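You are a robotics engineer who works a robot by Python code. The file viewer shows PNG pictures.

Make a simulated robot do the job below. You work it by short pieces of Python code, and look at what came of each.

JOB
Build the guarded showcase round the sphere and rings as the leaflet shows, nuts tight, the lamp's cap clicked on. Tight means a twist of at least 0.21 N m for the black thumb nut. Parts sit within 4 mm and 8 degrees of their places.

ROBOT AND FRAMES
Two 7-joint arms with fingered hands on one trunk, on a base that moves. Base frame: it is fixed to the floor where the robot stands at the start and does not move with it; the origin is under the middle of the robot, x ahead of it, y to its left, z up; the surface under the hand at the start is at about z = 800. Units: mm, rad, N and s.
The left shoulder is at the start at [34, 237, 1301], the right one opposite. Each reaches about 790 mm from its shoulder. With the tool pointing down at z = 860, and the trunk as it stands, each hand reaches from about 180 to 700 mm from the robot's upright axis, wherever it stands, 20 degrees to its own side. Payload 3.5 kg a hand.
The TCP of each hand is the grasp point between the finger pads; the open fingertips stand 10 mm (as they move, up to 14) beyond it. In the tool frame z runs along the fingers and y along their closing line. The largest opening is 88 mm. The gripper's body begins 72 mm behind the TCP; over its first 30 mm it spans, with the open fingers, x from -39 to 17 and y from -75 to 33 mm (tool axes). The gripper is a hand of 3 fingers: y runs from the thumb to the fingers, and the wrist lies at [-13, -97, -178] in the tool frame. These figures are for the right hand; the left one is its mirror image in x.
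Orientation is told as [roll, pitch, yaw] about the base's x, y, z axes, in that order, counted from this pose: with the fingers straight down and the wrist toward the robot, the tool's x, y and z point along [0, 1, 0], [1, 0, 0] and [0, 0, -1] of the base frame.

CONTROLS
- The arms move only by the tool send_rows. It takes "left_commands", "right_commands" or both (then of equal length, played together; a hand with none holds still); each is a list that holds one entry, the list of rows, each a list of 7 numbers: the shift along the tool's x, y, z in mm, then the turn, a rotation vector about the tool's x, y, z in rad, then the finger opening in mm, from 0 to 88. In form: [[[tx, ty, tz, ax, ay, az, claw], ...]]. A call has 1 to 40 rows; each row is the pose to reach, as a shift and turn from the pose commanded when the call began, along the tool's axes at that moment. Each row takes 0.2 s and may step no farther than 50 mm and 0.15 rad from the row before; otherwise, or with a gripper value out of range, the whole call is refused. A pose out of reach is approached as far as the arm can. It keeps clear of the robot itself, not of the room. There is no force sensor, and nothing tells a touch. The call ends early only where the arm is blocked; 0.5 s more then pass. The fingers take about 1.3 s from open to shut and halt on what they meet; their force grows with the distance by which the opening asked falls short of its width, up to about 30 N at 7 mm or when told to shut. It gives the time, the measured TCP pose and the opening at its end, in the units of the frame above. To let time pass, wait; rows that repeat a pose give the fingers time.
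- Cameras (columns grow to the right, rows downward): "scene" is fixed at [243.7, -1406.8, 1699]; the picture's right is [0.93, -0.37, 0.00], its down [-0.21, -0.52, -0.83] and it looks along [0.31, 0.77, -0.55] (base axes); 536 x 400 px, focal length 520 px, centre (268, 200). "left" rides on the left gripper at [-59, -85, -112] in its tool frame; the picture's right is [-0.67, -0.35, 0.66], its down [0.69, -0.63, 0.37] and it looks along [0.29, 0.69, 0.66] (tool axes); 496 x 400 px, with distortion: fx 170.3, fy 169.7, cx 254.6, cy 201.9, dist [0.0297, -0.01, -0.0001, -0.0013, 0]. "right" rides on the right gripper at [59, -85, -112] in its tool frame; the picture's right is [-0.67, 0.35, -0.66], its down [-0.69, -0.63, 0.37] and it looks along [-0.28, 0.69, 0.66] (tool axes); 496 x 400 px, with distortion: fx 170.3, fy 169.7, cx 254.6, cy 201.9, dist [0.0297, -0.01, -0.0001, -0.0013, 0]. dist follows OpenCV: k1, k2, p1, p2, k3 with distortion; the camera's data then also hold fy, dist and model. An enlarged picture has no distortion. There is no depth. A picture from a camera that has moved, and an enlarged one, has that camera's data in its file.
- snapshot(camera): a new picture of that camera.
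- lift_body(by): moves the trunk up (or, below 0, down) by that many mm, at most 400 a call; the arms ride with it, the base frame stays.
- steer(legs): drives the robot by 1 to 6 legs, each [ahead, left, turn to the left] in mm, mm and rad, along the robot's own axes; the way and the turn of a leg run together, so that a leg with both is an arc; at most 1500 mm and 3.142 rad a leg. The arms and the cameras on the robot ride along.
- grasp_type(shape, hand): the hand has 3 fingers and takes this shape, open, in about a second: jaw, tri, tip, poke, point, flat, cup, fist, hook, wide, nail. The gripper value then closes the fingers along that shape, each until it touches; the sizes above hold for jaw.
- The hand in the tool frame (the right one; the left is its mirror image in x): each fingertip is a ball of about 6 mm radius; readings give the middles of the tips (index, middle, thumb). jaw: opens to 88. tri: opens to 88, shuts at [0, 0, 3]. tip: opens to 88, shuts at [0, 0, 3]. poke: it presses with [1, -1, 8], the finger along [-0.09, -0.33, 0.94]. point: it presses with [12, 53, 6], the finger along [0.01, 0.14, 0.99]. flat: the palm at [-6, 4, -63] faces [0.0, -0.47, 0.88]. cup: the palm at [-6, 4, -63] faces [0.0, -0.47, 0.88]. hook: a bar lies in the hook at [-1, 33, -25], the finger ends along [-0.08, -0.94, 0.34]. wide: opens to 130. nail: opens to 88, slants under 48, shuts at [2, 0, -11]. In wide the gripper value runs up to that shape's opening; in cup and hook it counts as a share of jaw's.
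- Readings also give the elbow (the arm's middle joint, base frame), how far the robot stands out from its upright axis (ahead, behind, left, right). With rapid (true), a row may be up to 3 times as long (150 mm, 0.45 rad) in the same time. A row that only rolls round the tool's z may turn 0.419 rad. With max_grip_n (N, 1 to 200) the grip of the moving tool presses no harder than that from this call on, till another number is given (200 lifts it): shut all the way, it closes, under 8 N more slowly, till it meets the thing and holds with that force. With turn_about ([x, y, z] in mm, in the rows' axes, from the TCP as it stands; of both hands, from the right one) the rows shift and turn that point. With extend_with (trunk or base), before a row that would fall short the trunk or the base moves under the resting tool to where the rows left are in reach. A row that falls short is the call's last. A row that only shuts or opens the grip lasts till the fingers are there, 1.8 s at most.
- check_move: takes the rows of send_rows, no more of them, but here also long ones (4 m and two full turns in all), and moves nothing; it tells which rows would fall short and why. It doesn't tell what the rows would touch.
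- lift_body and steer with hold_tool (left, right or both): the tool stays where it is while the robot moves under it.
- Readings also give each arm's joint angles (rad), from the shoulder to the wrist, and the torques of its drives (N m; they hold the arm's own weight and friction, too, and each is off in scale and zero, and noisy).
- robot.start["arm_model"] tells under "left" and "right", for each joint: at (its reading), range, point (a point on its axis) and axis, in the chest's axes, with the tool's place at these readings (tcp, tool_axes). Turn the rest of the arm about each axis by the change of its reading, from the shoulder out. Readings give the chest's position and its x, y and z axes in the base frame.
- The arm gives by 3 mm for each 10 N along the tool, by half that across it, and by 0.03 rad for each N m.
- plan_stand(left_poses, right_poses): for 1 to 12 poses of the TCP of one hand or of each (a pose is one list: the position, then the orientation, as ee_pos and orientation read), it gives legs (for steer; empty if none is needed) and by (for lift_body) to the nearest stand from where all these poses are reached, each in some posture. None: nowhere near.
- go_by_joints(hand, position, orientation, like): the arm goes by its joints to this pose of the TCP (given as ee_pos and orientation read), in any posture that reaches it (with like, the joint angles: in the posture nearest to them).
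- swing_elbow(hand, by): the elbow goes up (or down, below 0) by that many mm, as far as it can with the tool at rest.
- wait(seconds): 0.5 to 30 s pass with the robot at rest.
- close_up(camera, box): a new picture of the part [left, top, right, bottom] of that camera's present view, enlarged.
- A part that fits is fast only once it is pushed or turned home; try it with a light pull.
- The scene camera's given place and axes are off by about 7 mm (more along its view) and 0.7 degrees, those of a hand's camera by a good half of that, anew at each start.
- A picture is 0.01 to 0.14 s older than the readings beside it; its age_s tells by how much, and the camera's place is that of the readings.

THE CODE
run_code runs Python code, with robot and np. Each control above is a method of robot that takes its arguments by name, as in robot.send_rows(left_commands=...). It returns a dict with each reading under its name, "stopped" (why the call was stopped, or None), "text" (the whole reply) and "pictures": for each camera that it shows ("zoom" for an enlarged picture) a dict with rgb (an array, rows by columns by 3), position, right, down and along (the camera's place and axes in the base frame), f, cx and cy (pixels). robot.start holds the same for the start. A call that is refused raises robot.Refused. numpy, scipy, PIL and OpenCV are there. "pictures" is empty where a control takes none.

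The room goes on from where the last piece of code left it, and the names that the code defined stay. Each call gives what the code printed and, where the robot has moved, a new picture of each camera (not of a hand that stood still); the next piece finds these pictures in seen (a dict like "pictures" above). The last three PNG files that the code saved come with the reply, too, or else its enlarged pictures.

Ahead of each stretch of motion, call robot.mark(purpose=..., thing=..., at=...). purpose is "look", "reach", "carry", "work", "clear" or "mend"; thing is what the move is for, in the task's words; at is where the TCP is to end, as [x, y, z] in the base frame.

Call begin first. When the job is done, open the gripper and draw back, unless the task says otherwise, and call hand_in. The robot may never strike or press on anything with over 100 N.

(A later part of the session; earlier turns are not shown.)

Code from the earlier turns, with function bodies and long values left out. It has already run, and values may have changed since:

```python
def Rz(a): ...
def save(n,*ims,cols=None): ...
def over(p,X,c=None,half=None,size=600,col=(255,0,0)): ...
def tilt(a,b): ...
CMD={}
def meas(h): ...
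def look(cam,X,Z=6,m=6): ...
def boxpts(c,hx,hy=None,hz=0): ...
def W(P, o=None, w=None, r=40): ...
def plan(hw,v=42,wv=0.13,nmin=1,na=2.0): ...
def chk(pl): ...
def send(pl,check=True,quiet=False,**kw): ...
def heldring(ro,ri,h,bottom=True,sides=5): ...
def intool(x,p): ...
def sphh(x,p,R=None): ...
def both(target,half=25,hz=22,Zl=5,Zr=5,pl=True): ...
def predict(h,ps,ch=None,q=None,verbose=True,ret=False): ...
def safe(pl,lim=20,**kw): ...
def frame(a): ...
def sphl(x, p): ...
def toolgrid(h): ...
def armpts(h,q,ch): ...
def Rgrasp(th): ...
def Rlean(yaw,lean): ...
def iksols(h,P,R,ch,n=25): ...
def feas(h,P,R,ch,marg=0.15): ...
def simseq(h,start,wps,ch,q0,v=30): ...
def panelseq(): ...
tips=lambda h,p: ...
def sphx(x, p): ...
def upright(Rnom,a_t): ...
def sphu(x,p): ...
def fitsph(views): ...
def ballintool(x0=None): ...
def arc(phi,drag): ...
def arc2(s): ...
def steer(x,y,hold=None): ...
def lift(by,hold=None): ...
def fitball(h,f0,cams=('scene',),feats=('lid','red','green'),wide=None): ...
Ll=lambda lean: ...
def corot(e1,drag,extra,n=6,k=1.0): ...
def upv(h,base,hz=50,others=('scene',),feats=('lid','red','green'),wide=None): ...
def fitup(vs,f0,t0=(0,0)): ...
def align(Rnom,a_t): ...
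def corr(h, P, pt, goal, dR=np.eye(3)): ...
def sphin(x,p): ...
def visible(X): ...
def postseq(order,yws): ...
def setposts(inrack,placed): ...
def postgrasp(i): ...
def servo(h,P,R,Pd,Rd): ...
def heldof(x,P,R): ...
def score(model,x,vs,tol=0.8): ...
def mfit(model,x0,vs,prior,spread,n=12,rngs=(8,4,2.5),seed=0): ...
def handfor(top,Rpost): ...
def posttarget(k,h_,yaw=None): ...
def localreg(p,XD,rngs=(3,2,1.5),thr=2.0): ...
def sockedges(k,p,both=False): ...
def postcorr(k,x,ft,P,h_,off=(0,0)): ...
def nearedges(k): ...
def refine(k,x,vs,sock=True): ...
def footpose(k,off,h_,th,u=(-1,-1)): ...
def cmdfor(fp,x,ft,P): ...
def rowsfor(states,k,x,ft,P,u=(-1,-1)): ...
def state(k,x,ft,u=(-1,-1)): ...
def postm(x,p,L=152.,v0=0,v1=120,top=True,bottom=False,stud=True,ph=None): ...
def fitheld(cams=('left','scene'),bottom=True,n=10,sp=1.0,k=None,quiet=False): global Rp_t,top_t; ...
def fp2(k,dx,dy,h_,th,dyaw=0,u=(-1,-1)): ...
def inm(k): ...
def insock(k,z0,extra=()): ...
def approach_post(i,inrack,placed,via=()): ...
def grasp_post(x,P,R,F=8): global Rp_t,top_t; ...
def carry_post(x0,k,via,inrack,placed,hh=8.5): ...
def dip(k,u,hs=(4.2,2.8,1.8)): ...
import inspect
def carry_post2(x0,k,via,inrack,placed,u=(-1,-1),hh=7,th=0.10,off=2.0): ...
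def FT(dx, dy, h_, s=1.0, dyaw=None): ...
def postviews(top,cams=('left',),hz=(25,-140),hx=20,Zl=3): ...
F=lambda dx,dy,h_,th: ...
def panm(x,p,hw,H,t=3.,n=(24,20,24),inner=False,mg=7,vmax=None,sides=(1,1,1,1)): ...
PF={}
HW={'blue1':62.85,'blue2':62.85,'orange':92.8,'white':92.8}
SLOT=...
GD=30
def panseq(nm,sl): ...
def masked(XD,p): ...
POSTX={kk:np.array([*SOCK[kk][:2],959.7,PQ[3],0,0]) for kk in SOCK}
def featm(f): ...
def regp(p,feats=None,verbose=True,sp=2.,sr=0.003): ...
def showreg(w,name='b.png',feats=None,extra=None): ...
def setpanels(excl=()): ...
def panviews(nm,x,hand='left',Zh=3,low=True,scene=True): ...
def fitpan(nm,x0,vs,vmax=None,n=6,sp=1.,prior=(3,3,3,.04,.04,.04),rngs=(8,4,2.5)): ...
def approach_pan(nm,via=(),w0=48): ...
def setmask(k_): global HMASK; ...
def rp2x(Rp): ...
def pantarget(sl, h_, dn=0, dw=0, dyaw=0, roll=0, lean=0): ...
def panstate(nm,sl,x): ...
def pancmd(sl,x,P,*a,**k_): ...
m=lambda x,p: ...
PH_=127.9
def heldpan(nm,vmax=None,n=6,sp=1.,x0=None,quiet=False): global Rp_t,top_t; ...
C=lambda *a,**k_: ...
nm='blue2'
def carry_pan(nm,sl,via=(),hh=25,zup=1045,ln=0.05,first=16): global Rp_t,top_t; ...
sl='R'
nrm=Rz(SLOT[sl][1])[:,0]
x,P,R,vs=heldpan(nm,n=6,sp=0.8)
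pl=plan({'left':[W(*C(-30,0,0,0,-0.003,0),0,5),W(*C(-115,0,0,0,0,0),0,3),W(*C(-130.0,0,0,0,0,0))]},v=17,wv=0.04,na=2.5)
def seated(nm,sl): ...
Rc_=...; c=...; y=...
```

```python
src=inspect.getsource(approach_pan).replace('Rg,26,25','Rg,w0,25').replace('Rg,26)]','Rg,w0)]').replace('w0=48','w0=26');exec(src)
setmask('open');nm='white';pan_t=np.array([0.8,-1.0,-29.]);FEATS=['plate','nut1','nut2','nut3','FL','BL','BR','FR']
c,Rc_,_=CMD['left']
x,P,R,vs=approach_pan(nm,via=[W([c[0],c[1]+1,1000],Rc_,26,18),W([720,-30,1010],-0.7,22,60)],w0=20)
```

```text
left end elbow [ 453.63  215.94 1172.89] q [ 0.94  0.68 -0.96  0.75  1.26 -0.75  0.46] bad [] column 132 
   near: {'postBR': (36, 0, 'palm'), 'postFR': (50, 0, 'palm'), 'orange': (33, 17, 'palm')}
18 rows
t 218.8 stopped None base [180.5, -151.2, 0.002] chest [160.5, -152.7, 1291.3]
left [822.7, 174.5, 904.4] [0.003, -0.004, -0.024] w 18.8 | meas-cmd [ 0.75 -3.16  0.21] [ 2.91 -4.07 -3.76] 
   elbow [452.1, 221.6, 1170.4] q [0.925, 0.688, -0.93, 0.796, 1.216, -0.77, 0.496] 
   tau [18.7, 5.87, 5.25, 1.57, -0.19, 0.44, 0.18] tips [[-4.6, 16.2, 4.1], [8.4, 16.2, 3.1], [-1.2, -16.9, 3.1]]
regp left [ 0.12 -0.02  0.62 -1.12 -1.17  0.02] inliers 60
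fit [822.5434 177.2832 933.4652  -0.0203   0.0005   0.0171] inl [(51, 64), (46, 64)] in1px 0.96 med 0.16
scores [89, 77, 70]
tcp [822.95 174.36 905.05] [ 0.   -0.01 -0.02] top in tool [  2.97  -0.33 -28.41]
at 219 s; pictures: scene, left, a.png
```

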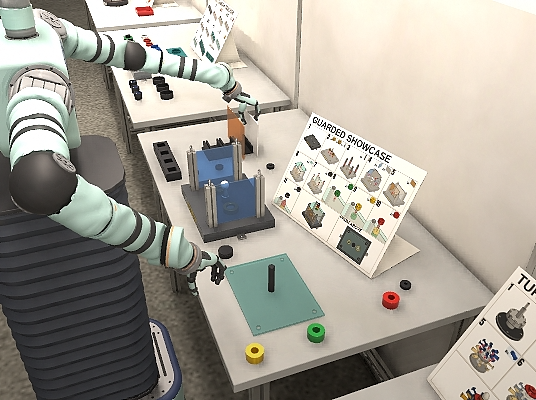

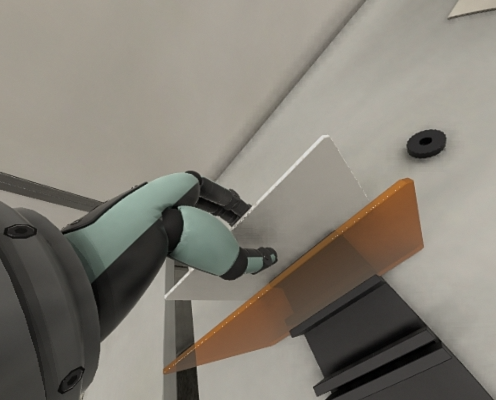

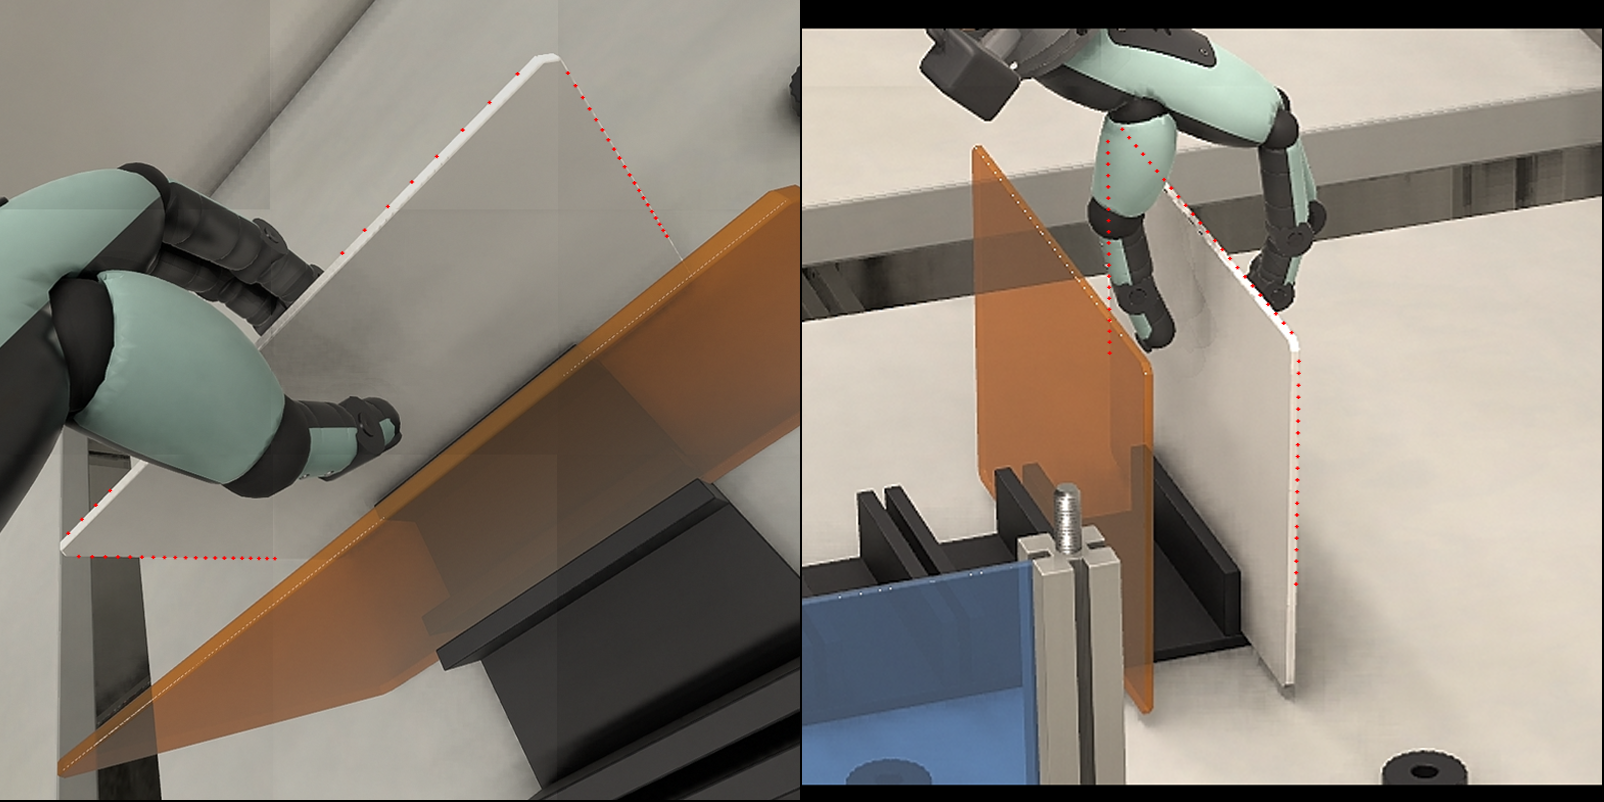

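```python
c,Rc_,_=CMD['left'];c2=c+[0.3,2.6,-0.5]
send({'left':[(c2,Rc_,14),(c2,Rc_,0)]},max_grip_n=10)
setmask('shut');P,R=meas('left');top_t,Rp_t=heldof(PF[nm],P,R)
x,P,R,vs=heldpan(nm,vmax=95)
```

```text
2 rows
t 220.3 stopped None base [180.5, -151.2, 0.002] chest [160.7, -152.6, 1291.3]
left [823.0, 176.9, 903.5] [0.003, -0.004, -0.024] w 0.6 | meas-cmd [ 0.75 -3.36 -0.19] [ 2.91 -4.07 -3.76] 
   elbow [452.1, 221.6, 1170.4] q [0.925, 0.689, -0.927, 0.789, 1.223, -0.766, 0.482] 
   tau [19.14, 6.52, 5.73, 1.9, -0.17, 0.53, 0.19] tips [[-4.3, 4.2, 3.2], [10.3, 5.6, 3.4], [-0.3, -7.2, 2.4]]
regp left [-1.    0.1  -1.15 -1.01 -0.18 -0.17] inliers 63
fit [821.3862 177.4043 933.3226  -0.0307  -0.0032   0.009 ] inl [(51, 64), (48, 64)] in1px 0.95 med 0.15
scores [90, 89, 88, 88, 81, 72]
top in tool [  0.58  -0.53 -31.01] rel rot(tool) [13.12 -5.48  6.55] tcp [822.03 176.87 902.31]
at 220 s; pictures: scene, left, a.png
```

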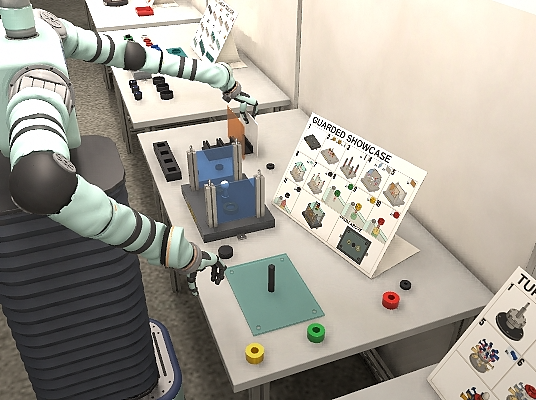

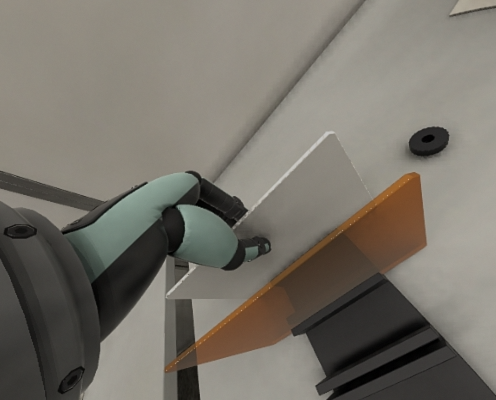

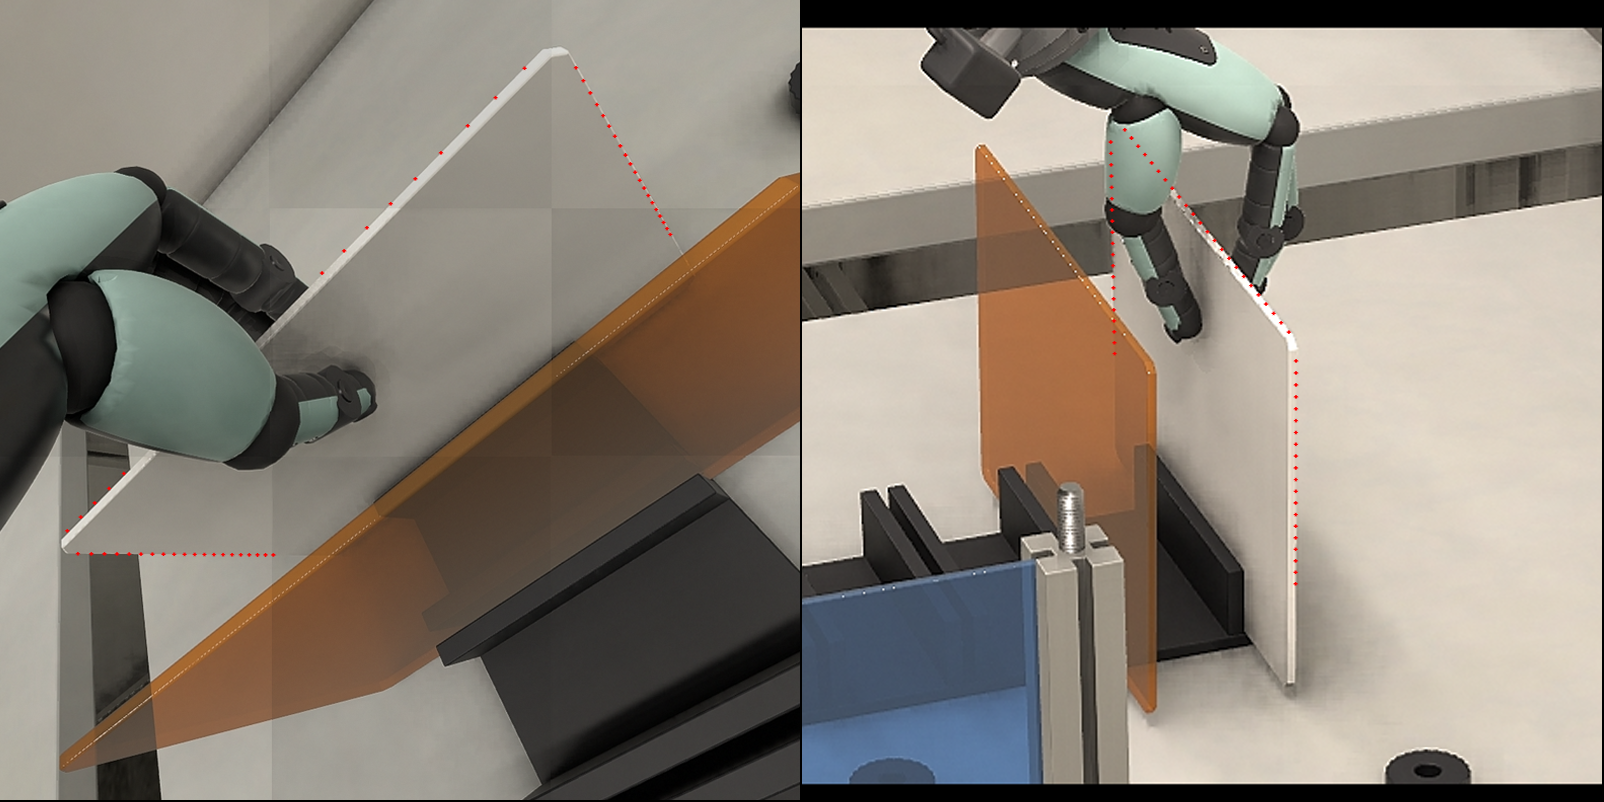

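```python
sl='B';pl=carry_pan(nm,sl,via=[(790,105)],ln=0.06)
print([ (P_.round(),round(P_[2]-PH_+GD)) for P_,R_,w_ in pl['left']])
safe(pl)
x,P,R,vs=heldpan(nm,n=16,sp=1.8);panstate(nm,sl,x)
```

```text
[(array([822., 180., 911.]), 813), (array([822., 180., 924.]), 826), (array([822., 180., 936.]), 838), (array([822., 180., 944.]), 846), (array([822., 180., 957.]), 860), (array([822., 180., 992.]), 894), (array([ 822.,  179., 1031.]), 933), (array([ 812.,  157., 1061.]), 963), (array([ 799.,  125., 1081.]), 983), (array([ 785.,   91., 1093.]), 995), (array([ 771.,   54., 1096.]), 998), (array([ 758.,   17., 1096.]), 998), (array([ 744.,  -20., 1096.]), 998), (array([ 730.,  -57., 1096.]), 998), (array([ 717.,  -94., 1096.]), 998), (array([ 703., -131., 1096.]), 998), (array([ 691., -163., 1096.]), 998), (array([ 689., -168., 1084.]), 986)]
left end elbow [ 509.01  124.23 1234.62] q [ 1.29  0.45 -1.14  1.66  1.23 -1.85  1.96] bad [] column 194 
   near: {'orange': (39, 0, 'palm')}
18 rows
t 224.4 stopped None base [180.5, -151.2, 0.002] chest [160.3, -154.5, 1294.7]
left [690.2, -169.4, 1083.6] [-0.008, -0.059, -0.021] w 0.0 | meas-cmd [ 0.9  -1.87 -0.36] [-5.83 -3.1  -5.15] 
   elbow [506.1, 127.1, 1237.6] q [1.293, 0.463, -1.155, 1.674, 1.232, -1.833, 1.965] 
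   tau [17.89, 3.16, 8.72, 1.06, -0.42, 0.04, 0.17] tips [[-3.9, 4.2, 3.2], [8.4, 4.7, 3.1], [-0.6, -5.8, 1.5]]
regp left [-0.09 -0.06 -0.5   0.18 -1.18 -0.27] inliers 350
fit [ 688.934  -168.9815 1114.1529   -0.0215   -0.0136    0.0115] inl [(65, 88), (72, 88)] in1px 0.91 med 0.20
scores [118, 117, 116, 116, 116, 116, 114, 102, 99, 97, 96, 96, 88, 87, 86, 44]
top in tool [  0.21   0.53 -30.96] rel rot(tool) [71.34 -6.09 -0.46] tcp [ 690.26 -169.46 1083.22]
corners (normal,width,z): - [-0.92 -0.41 27.86]  + [-0.68 -0.43 25.29]  roll,lean,yaw mrad [-13.86  11.17  -1.41]
at 224 s; pictures: scene, left, a.png
```

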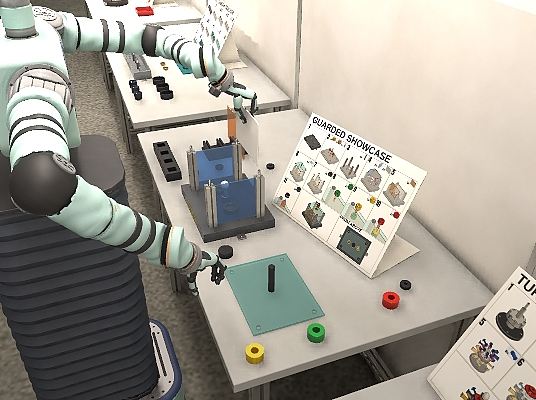

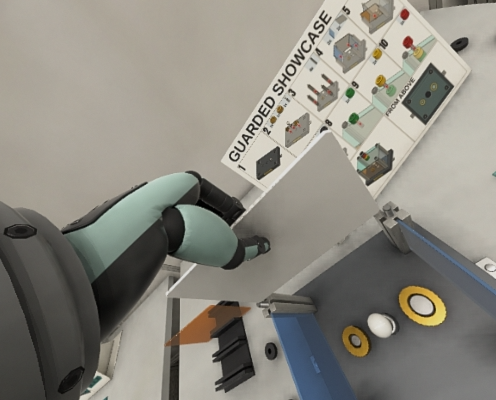

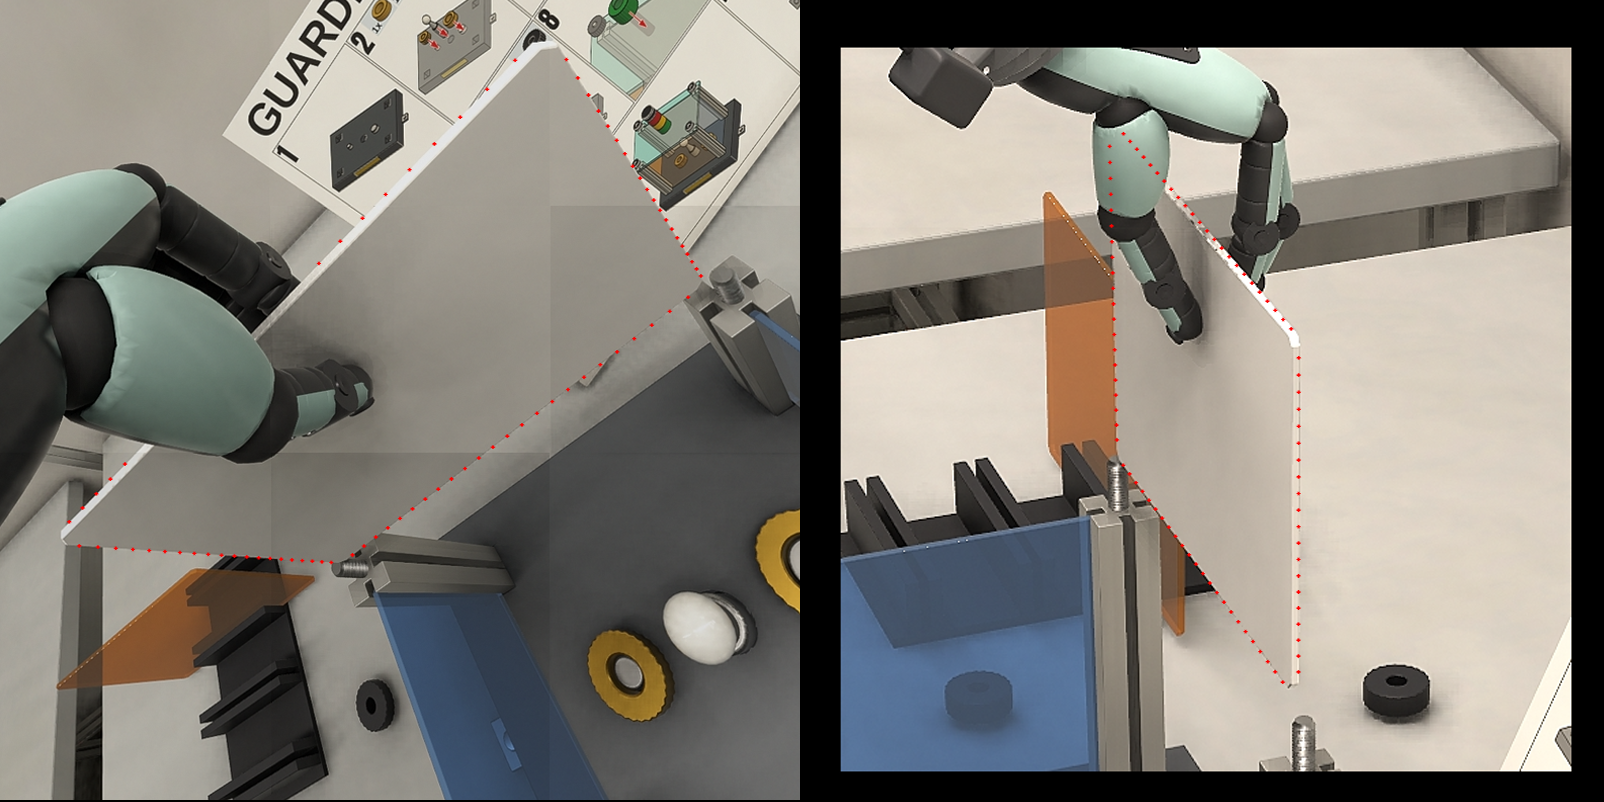

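```python
pl=plan({'left':[W(*C(18,0,0,0,-0.012,0.003),0,3),W(*C(4,0,0,0,-0.012,0))]},v=9,wv=0.035,na=1.4)
safe(pl);x,P,R,vs=heldpan(nm,n=10,sp=1.0);panstate(nm,sl,x)
def cornerviews(nm,sl,x,vs,Z=6):
    ims=[];Rp=tilt(x[4],x[5])@Rz(x[3])
    for kk in SLOT[sl][2]:
        c_=POSTX[kk][:3];bb=boxpts(c_,26)
        z=look('left',bb,Z=Z);z['dp']=vs[0]['dp'];s=look('scene',bb)
        for p in (z,s):
            X=np.vstack([visible(panm(x,p,HW[nm],PH_,n=(80,50,80),mg=3)[0]),visible(postm(POSTX[kk],p,v1=40)[0])])
            ims.append(over(p,X,c=c_,half=p['f']*24/np.linalg.norm(c_-p['position']),size=480))
    save('b.png',*ims)
cornerviews(nm,sl,x,vs)
```

```text
left end elbow [ 505.47  124.46 1227.44] q [ 1.25  0.45 -1.19  1.66  1.16 -1.79  1.96] bad [] column 197 
   near: {}
4 rows
t 225.4 stopped None base [180.5, -151.2, 0.002] chest [159.3, -154.2, 1292.9]
left [688.5, -168.2, 1064.5] [0.0, -0.066, -0.023] w 0.0 | meas-cmd [-0.52 -0.92  3.09] [ 0.42  0.95 -8.15] 
   elbow [506.1, 126.5, 1226.6] q [1.26, 0.454, -1.182, 1.67, 1.169, -1.805, 1.965] 
   tau [17.46, 2.7, 8.32, 1.34, -0.39, -0.11, 0.11] tips [[-3.9, 4.2, 3.2], [8.4, 4.7, 3.1], [-0.6, -5.8, 1.5]]
regp left [-0.16 -0.12 -0.68 -0.64 -0.45 -2.  ] inliers 332
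fit [ 687.4447 -168.0366 1093.6796   -0.02     -0.0137    0.0027] inl [(71, 88), (69, 88)] in1px 0.89 med 0.18
scores [118, 117, 116, 86, 81, 80, 75, 74, 71, 70]
top in tool [  0.49   0.92 -29.86] rel rot(tool) [ 68.82 -12.96  -5.44] tcp [ 688.5  -168.57 1063.82]
corners (normal,width,z): - [-1.17  0.51  7.37]  + [-1.2   0.5   4.82]  roll,lean,yaw mrad [-13.75   2.4    0.11]
at 225 s; pictures: scene, left, a.png, b.png
```

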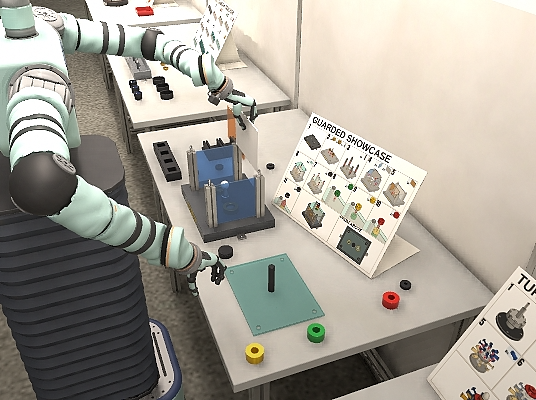

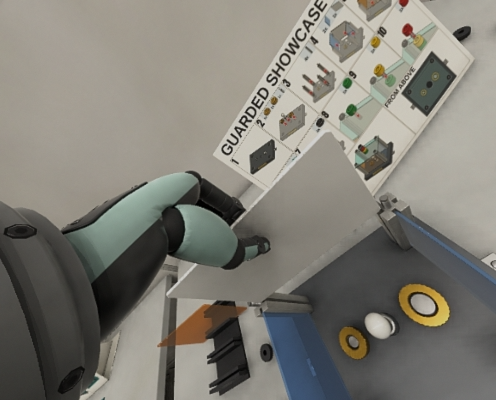

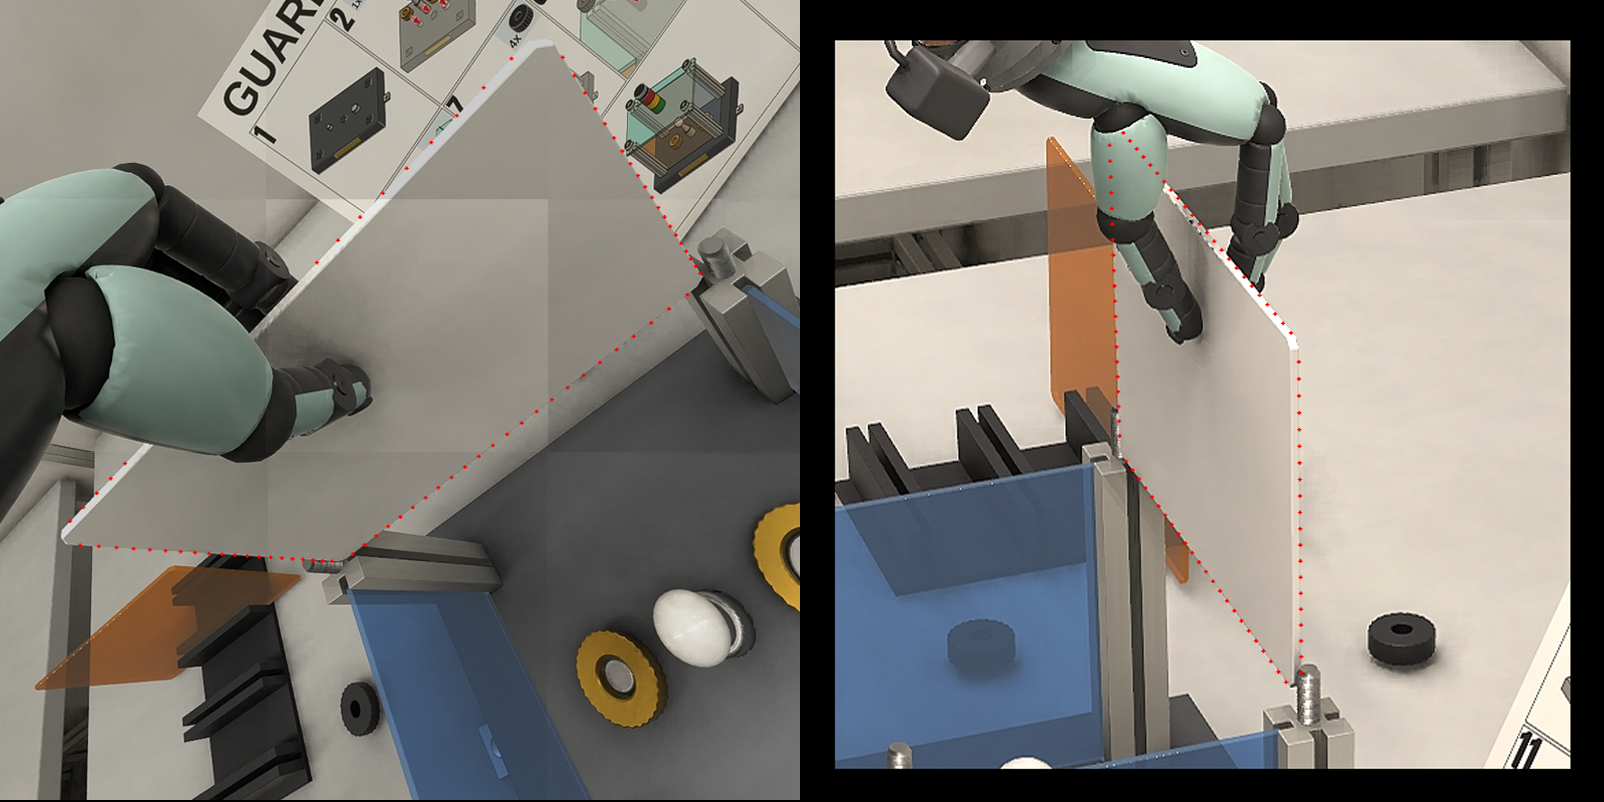

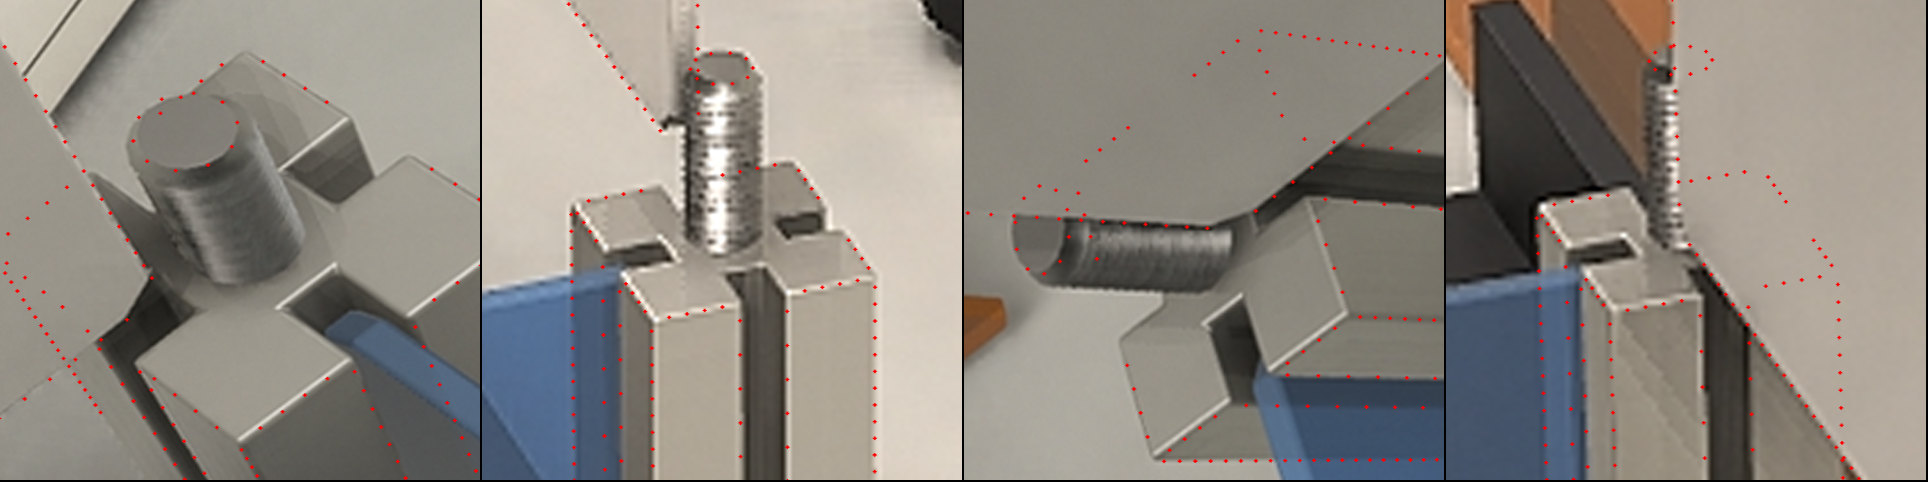

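```python
pl=plan({'left':[W(*C(4.5,0.1,0,0,-0.012,0),0,1),W(*C(1.8,0.1,0,0,-0.012,0))]},v=3,wv=0.04,na=1.0)
safe(pl);x,P,R,vs=heldpan(nm,n=10,sp=0.6);panstate(nm,sl,x);cornerviews(nm,sl,x,vs)
```

```text
left end elbow [ 504.31  123.01 1224.31] q [ 1.25  0.44 -1.19  1.64  1.15 -1.78  1.96] bad [] column 196 
   near: {}
3 rows
t 226.5 stopped None base [180.5, -151.2, 0.002] chest [159.2, -154.1, 1292.9]
left [688.1, -170.4, 1059.3] [0.0, -0.066, -0.023] w 0.0 | meas-cmd [-1.95 -2.43  2.17] [-1.28  3.39 -8.06] 
   elbow [506.7, 126.2, 1226.8] q [1.255, 0.445, -1.187, 1.662, 1.157, -1.796, 1.965] 
   tau [17.76, 2.94, 8.35, 0.95, -0.43, 0.03, 0.24] tips [[-3.9, 4.2, 3.2], [8.4, 4.7, 3.1], [-0.6, -5.8, 1.5]]
regp left [ 0.09  0.11 -0.79  0.32 -2.98  1.28] inliers 315
fit [ 686.9415 -169.7246 1089.2926   -0.0206   -0.0165    0.0003] inl [(68, 88), (61, 88)] in1px 0.85 med 0.28
scores [110, 109, 109, 108, 107, 107, 106, 94, 84, 78]
top in tool [  0.39   0.61 -30.51] rel rot(tool) [ 68.97 -16.89  -1.68] tcp [ 688.43 -170.14 1058.81]
corners (normal,width,z): - [-1.4  -1.54  3.25]  + [-1.3  -1.56  0.17]  roll,lean,yaw mrad [-16.55   0.01  -0.52]
at 226 s; pictures: scene, left, a.png, b.png
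```

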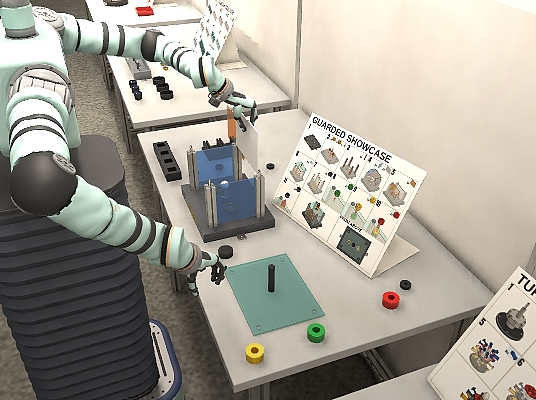

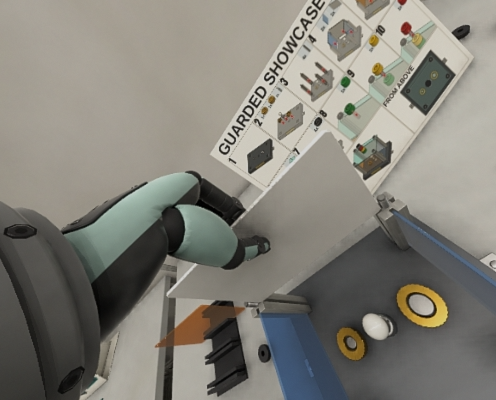

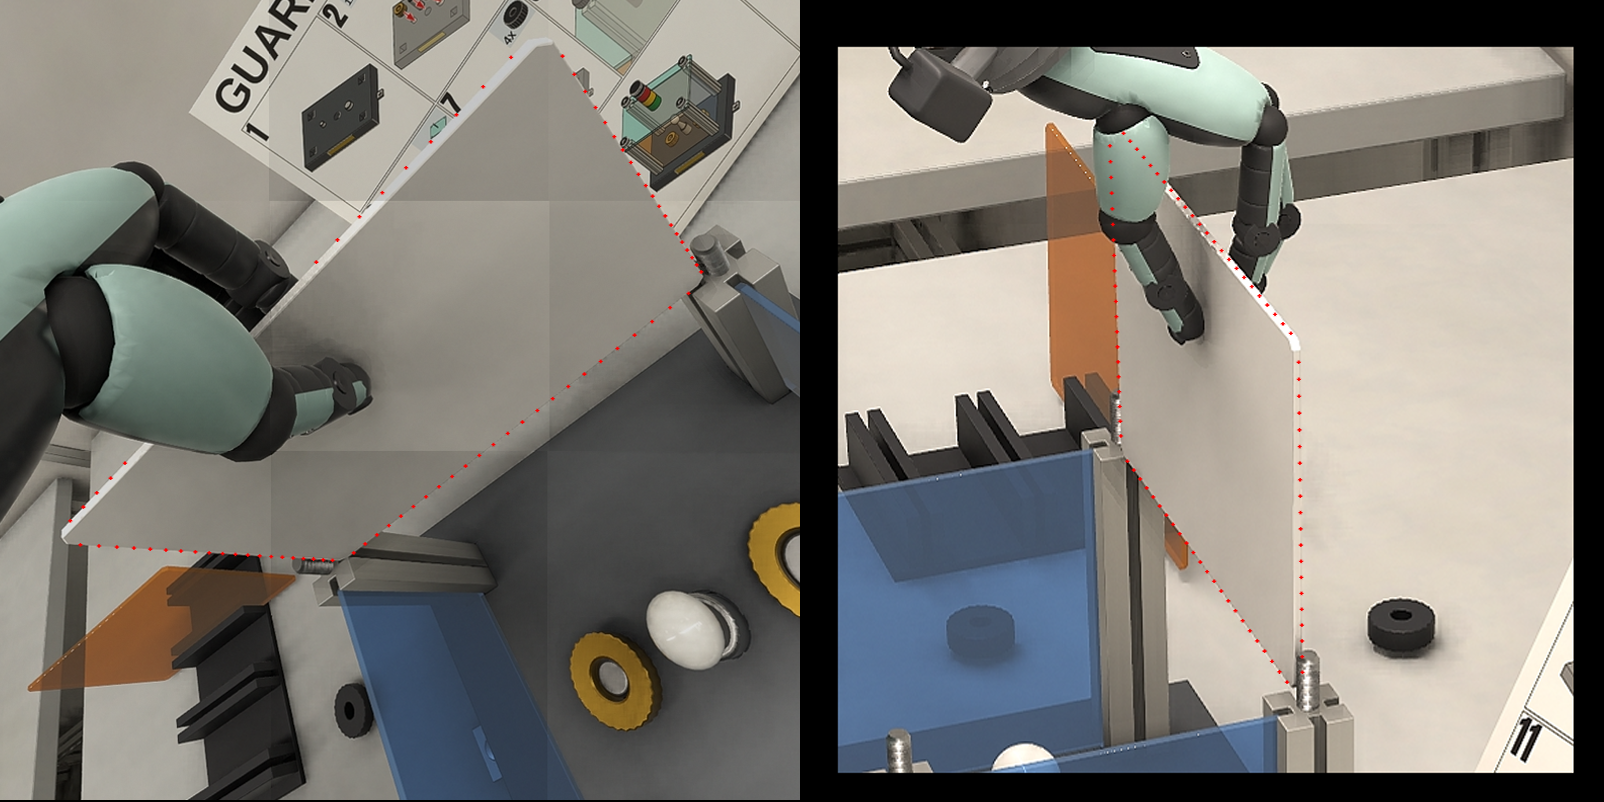

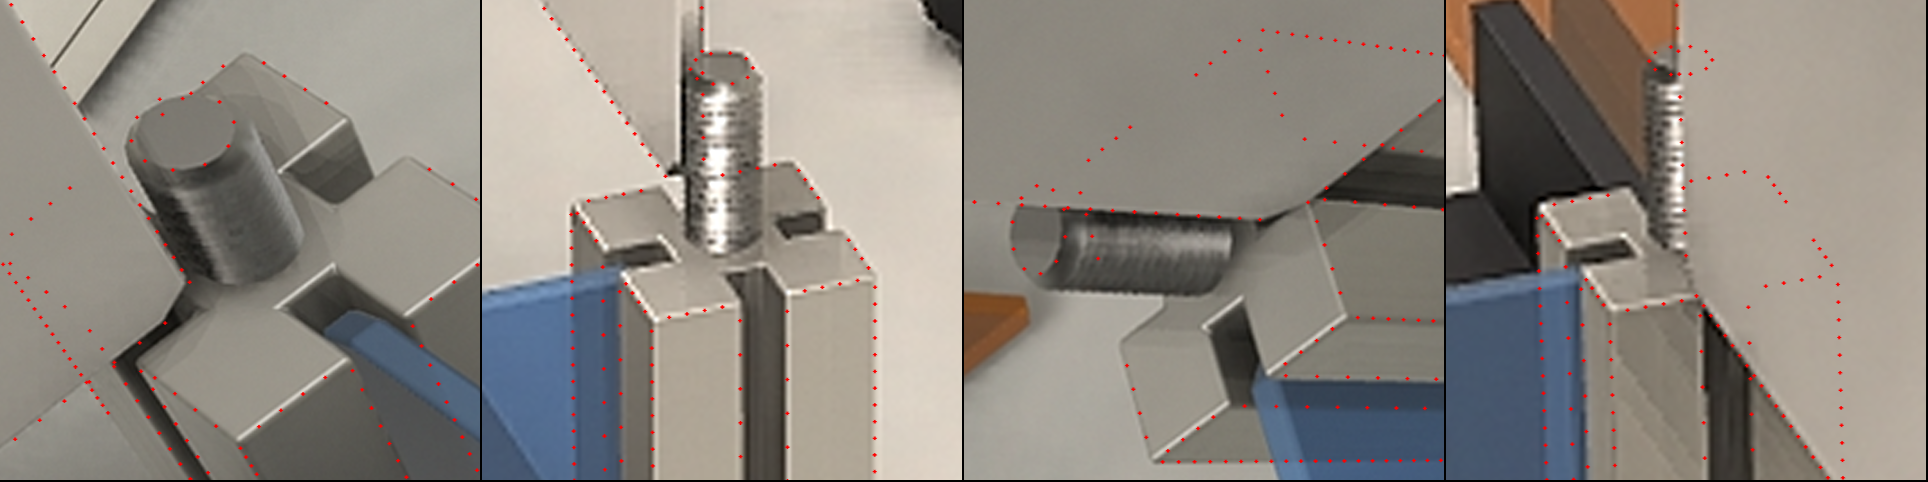

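```python
c,Rc_,_=CMD['left'];Ry=Rz(SLOT[sl][1])
pl=plan({'left':[W(c+Ry@[1.5,1.2,0.2],Rc_)]},v=2,wv=0.04,na=1.0)
safe(pl);x,P,R,vs=heldpan(nm,n=10,sp=0.6);panstate(nm,sl,x);cornerviews(nm,sl,x,vs)
```

```text
left end elbow [ 504.2   123.74 1224.58] q [ 1.25  0.44 -1.19  1.64  1.15 -1.78  1.95] bad [] column 196 
   near: {}
2 rows
t 227.2 stopped None base [180.5, -151.2, 0.002] chest [159.2, -154.1, 1292.9]
left [690.1, -168.8, 1060.4] [0.0, -0.066, -0.023] w 0.0 | meas-cmd [-1.48 -2.    3.07] [-1.28  3.39 -8.06] 
   elbow [504.4, 125.5, 1223.5] q [1.253, 0.449, -1.185, 1.656, 1.154, -1.789, 1.955] 
   tau [18.7, 3.34, 8.29, 0.82, -0.45, -0.09, 0.08] tips [[-3.9, 4.2, 3.2], [8.4, 4.7, 3.1], [-0.6, -5.8, 1.5]]
regp left [-0.5   0.63 -0.32 -0.88  0.67 -0.51] inliers 322
fit [ 689.3836 -168.1641 1089.122    -0.0231   -0.0166    0.0056] inl [(65, 88), (69, 88)] in1px 0.93 med 0.25
scores [124, 88, 82, 73, 72, 72, 72, 71, 71, 71]
top in tool [  0.12   1.73 -29.1 ] rel rot(tool) [ 70.52 -15.83  -0.97] tcp [ 689.56 -168.31 1059.97]
corners (normal,width,z): - [0.13 0.05 3.1 ]  + [ 0.67  0.02 -0.01]  roll,lean,yaw mrad [-16.74   5.2   -2.95]
at 227 s; pictures: scene, a.png, b.png
```

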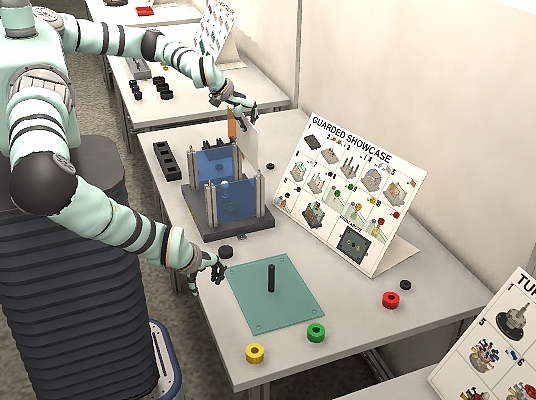

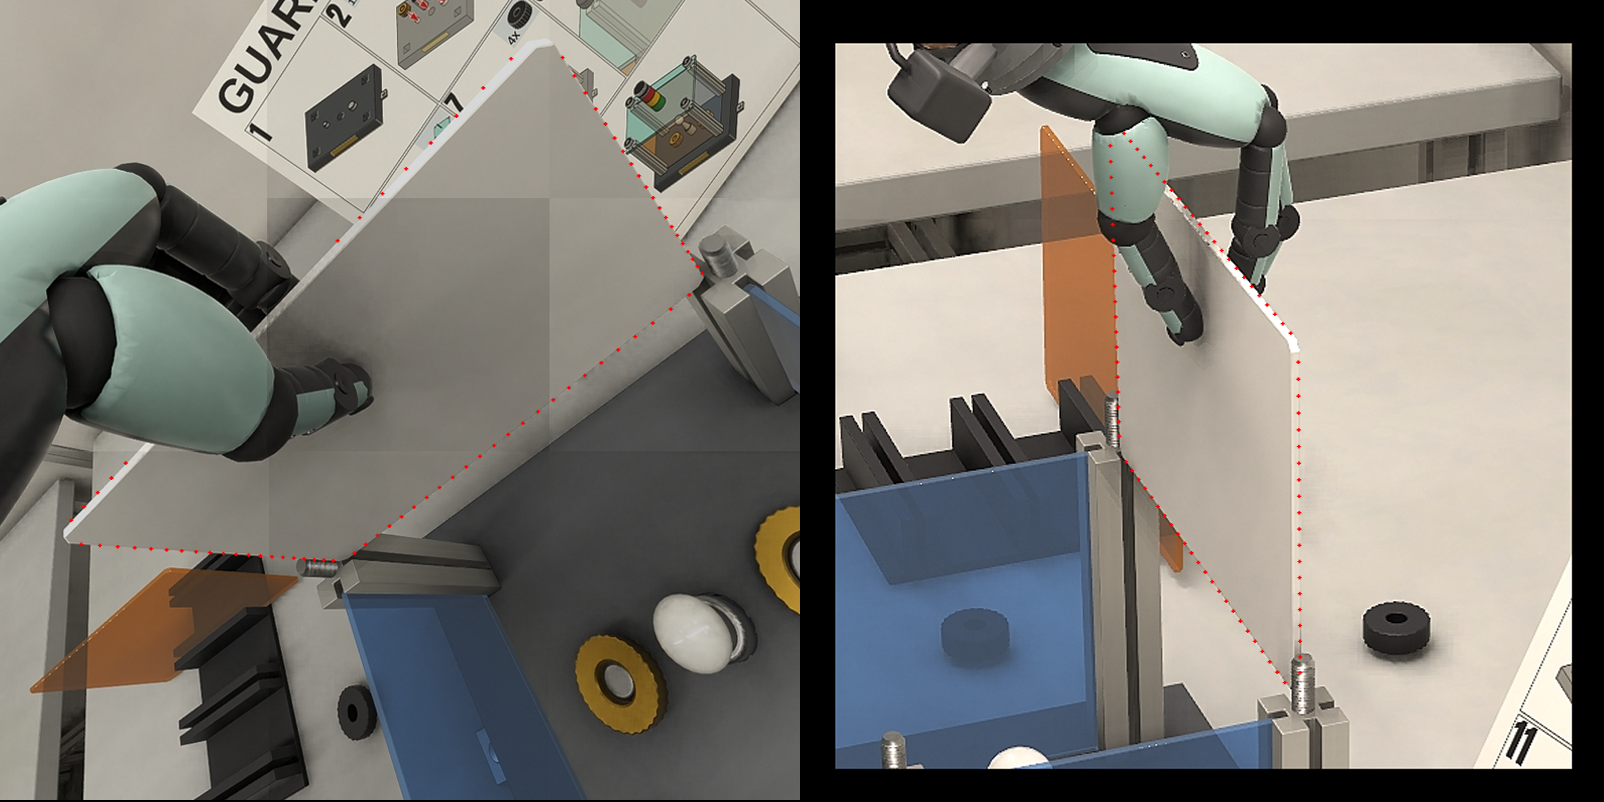

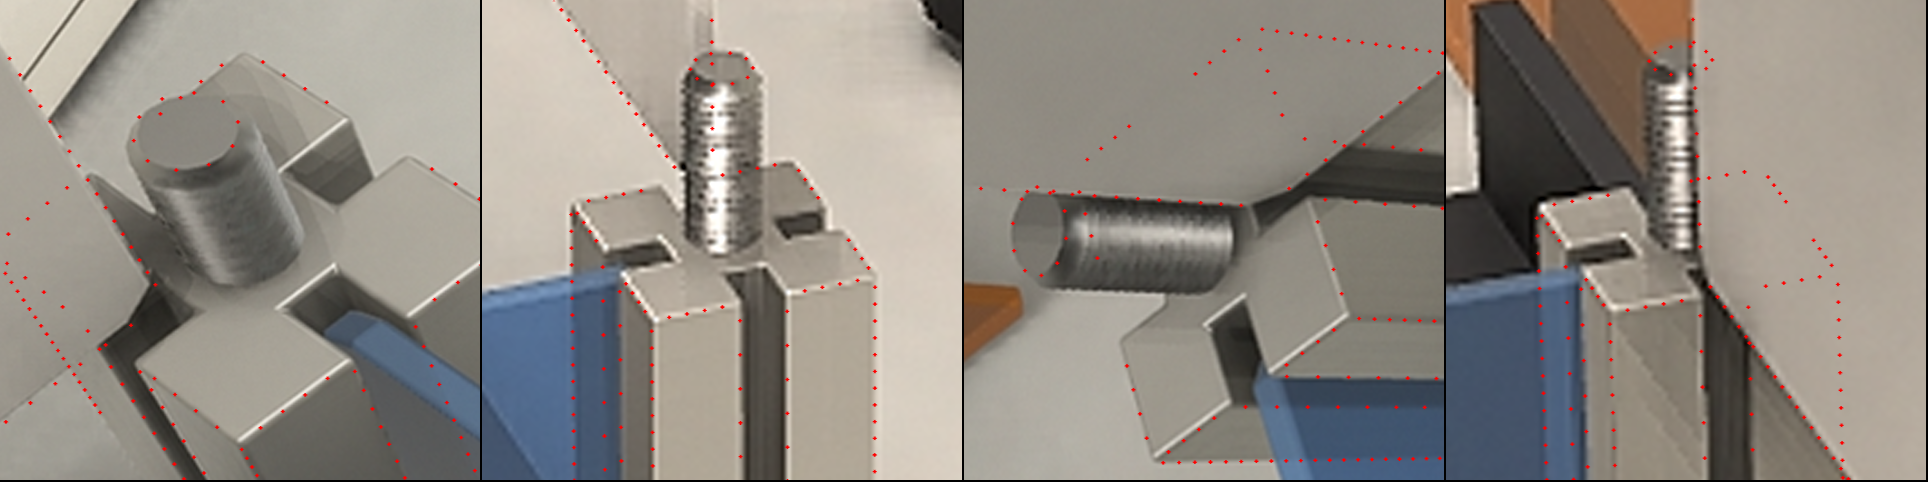

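```python
c,Rc_,_=CMD['left']
pl=plan({'left':[W(c+Ry@[-0.1,0,-4],Rc_,0,1),W(c+Ry@[-0.1,0,-10],Rc_)]},v=4,wv=0.04,na=1.0)
safe(pl);x,P,R,vs=heldpan(nm,n=10,sp=0.8);cs,rv=panstate(nm,sl,x);cornerviews(nm,sl,x,vs)
```

```text
left end elbow [ 502.64  123.33 1219.07] q [ 1.24  0.44 -1.2   1.63  1.12 -1.76  1.94] bad [] column 193 
   near: {}
4 rows
t 228.3 stopped None base [180.5, -151.2, 0.002] chest [159.2, -154.1, 1292.9]
left [690.9, -167.1, 1048.7] [0.0, -0.066, -0.023] w 0.0 | meas-cmd [-0.58 -0.3   1.37] [-1.28  3.39 -8.06] 
   elbow [504.3, 124.6, 1219.9] q [1.236, 0.443, -1.196, 1.649, 1.126, -1.768, 1.95] 
   tau [17.64, 3.52, 8.66, 1.37, -0.43, -0.04, 0.2] tips [[-3.9, 4.2, 3.2], [8.4, 4.7, 3.1], [-0.6, -5.8, 1.5]]
regp left [ 0.28  0.99 -1.05  0.86  0.57 -0.28] inliers 308
fit [ 689.6916 -167.2945 1079.1197   -0.0232   -0.0175    0.0072] inl [(69, 88), (66, 88)] in1px 0.87 med 0.37
scores [116, 114, 101, 101, 100, 99, 98, 92, 90, 87]
top in tool [ -1.26   0.65 -31.5 ] rel rot(tool) [ 72.15 -18.48  -0.64] tcp [ 691.13 -166.04 1047.65]
corners (normal,width,z): - [ 0.2   0.81 -6.82]  + [  0.77   0.78 -10.09]  roll,lean,yaw mrad [-17.63   6.77  -3.14]
at 228 s; pictures: scene, left, a.png, b.png
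```

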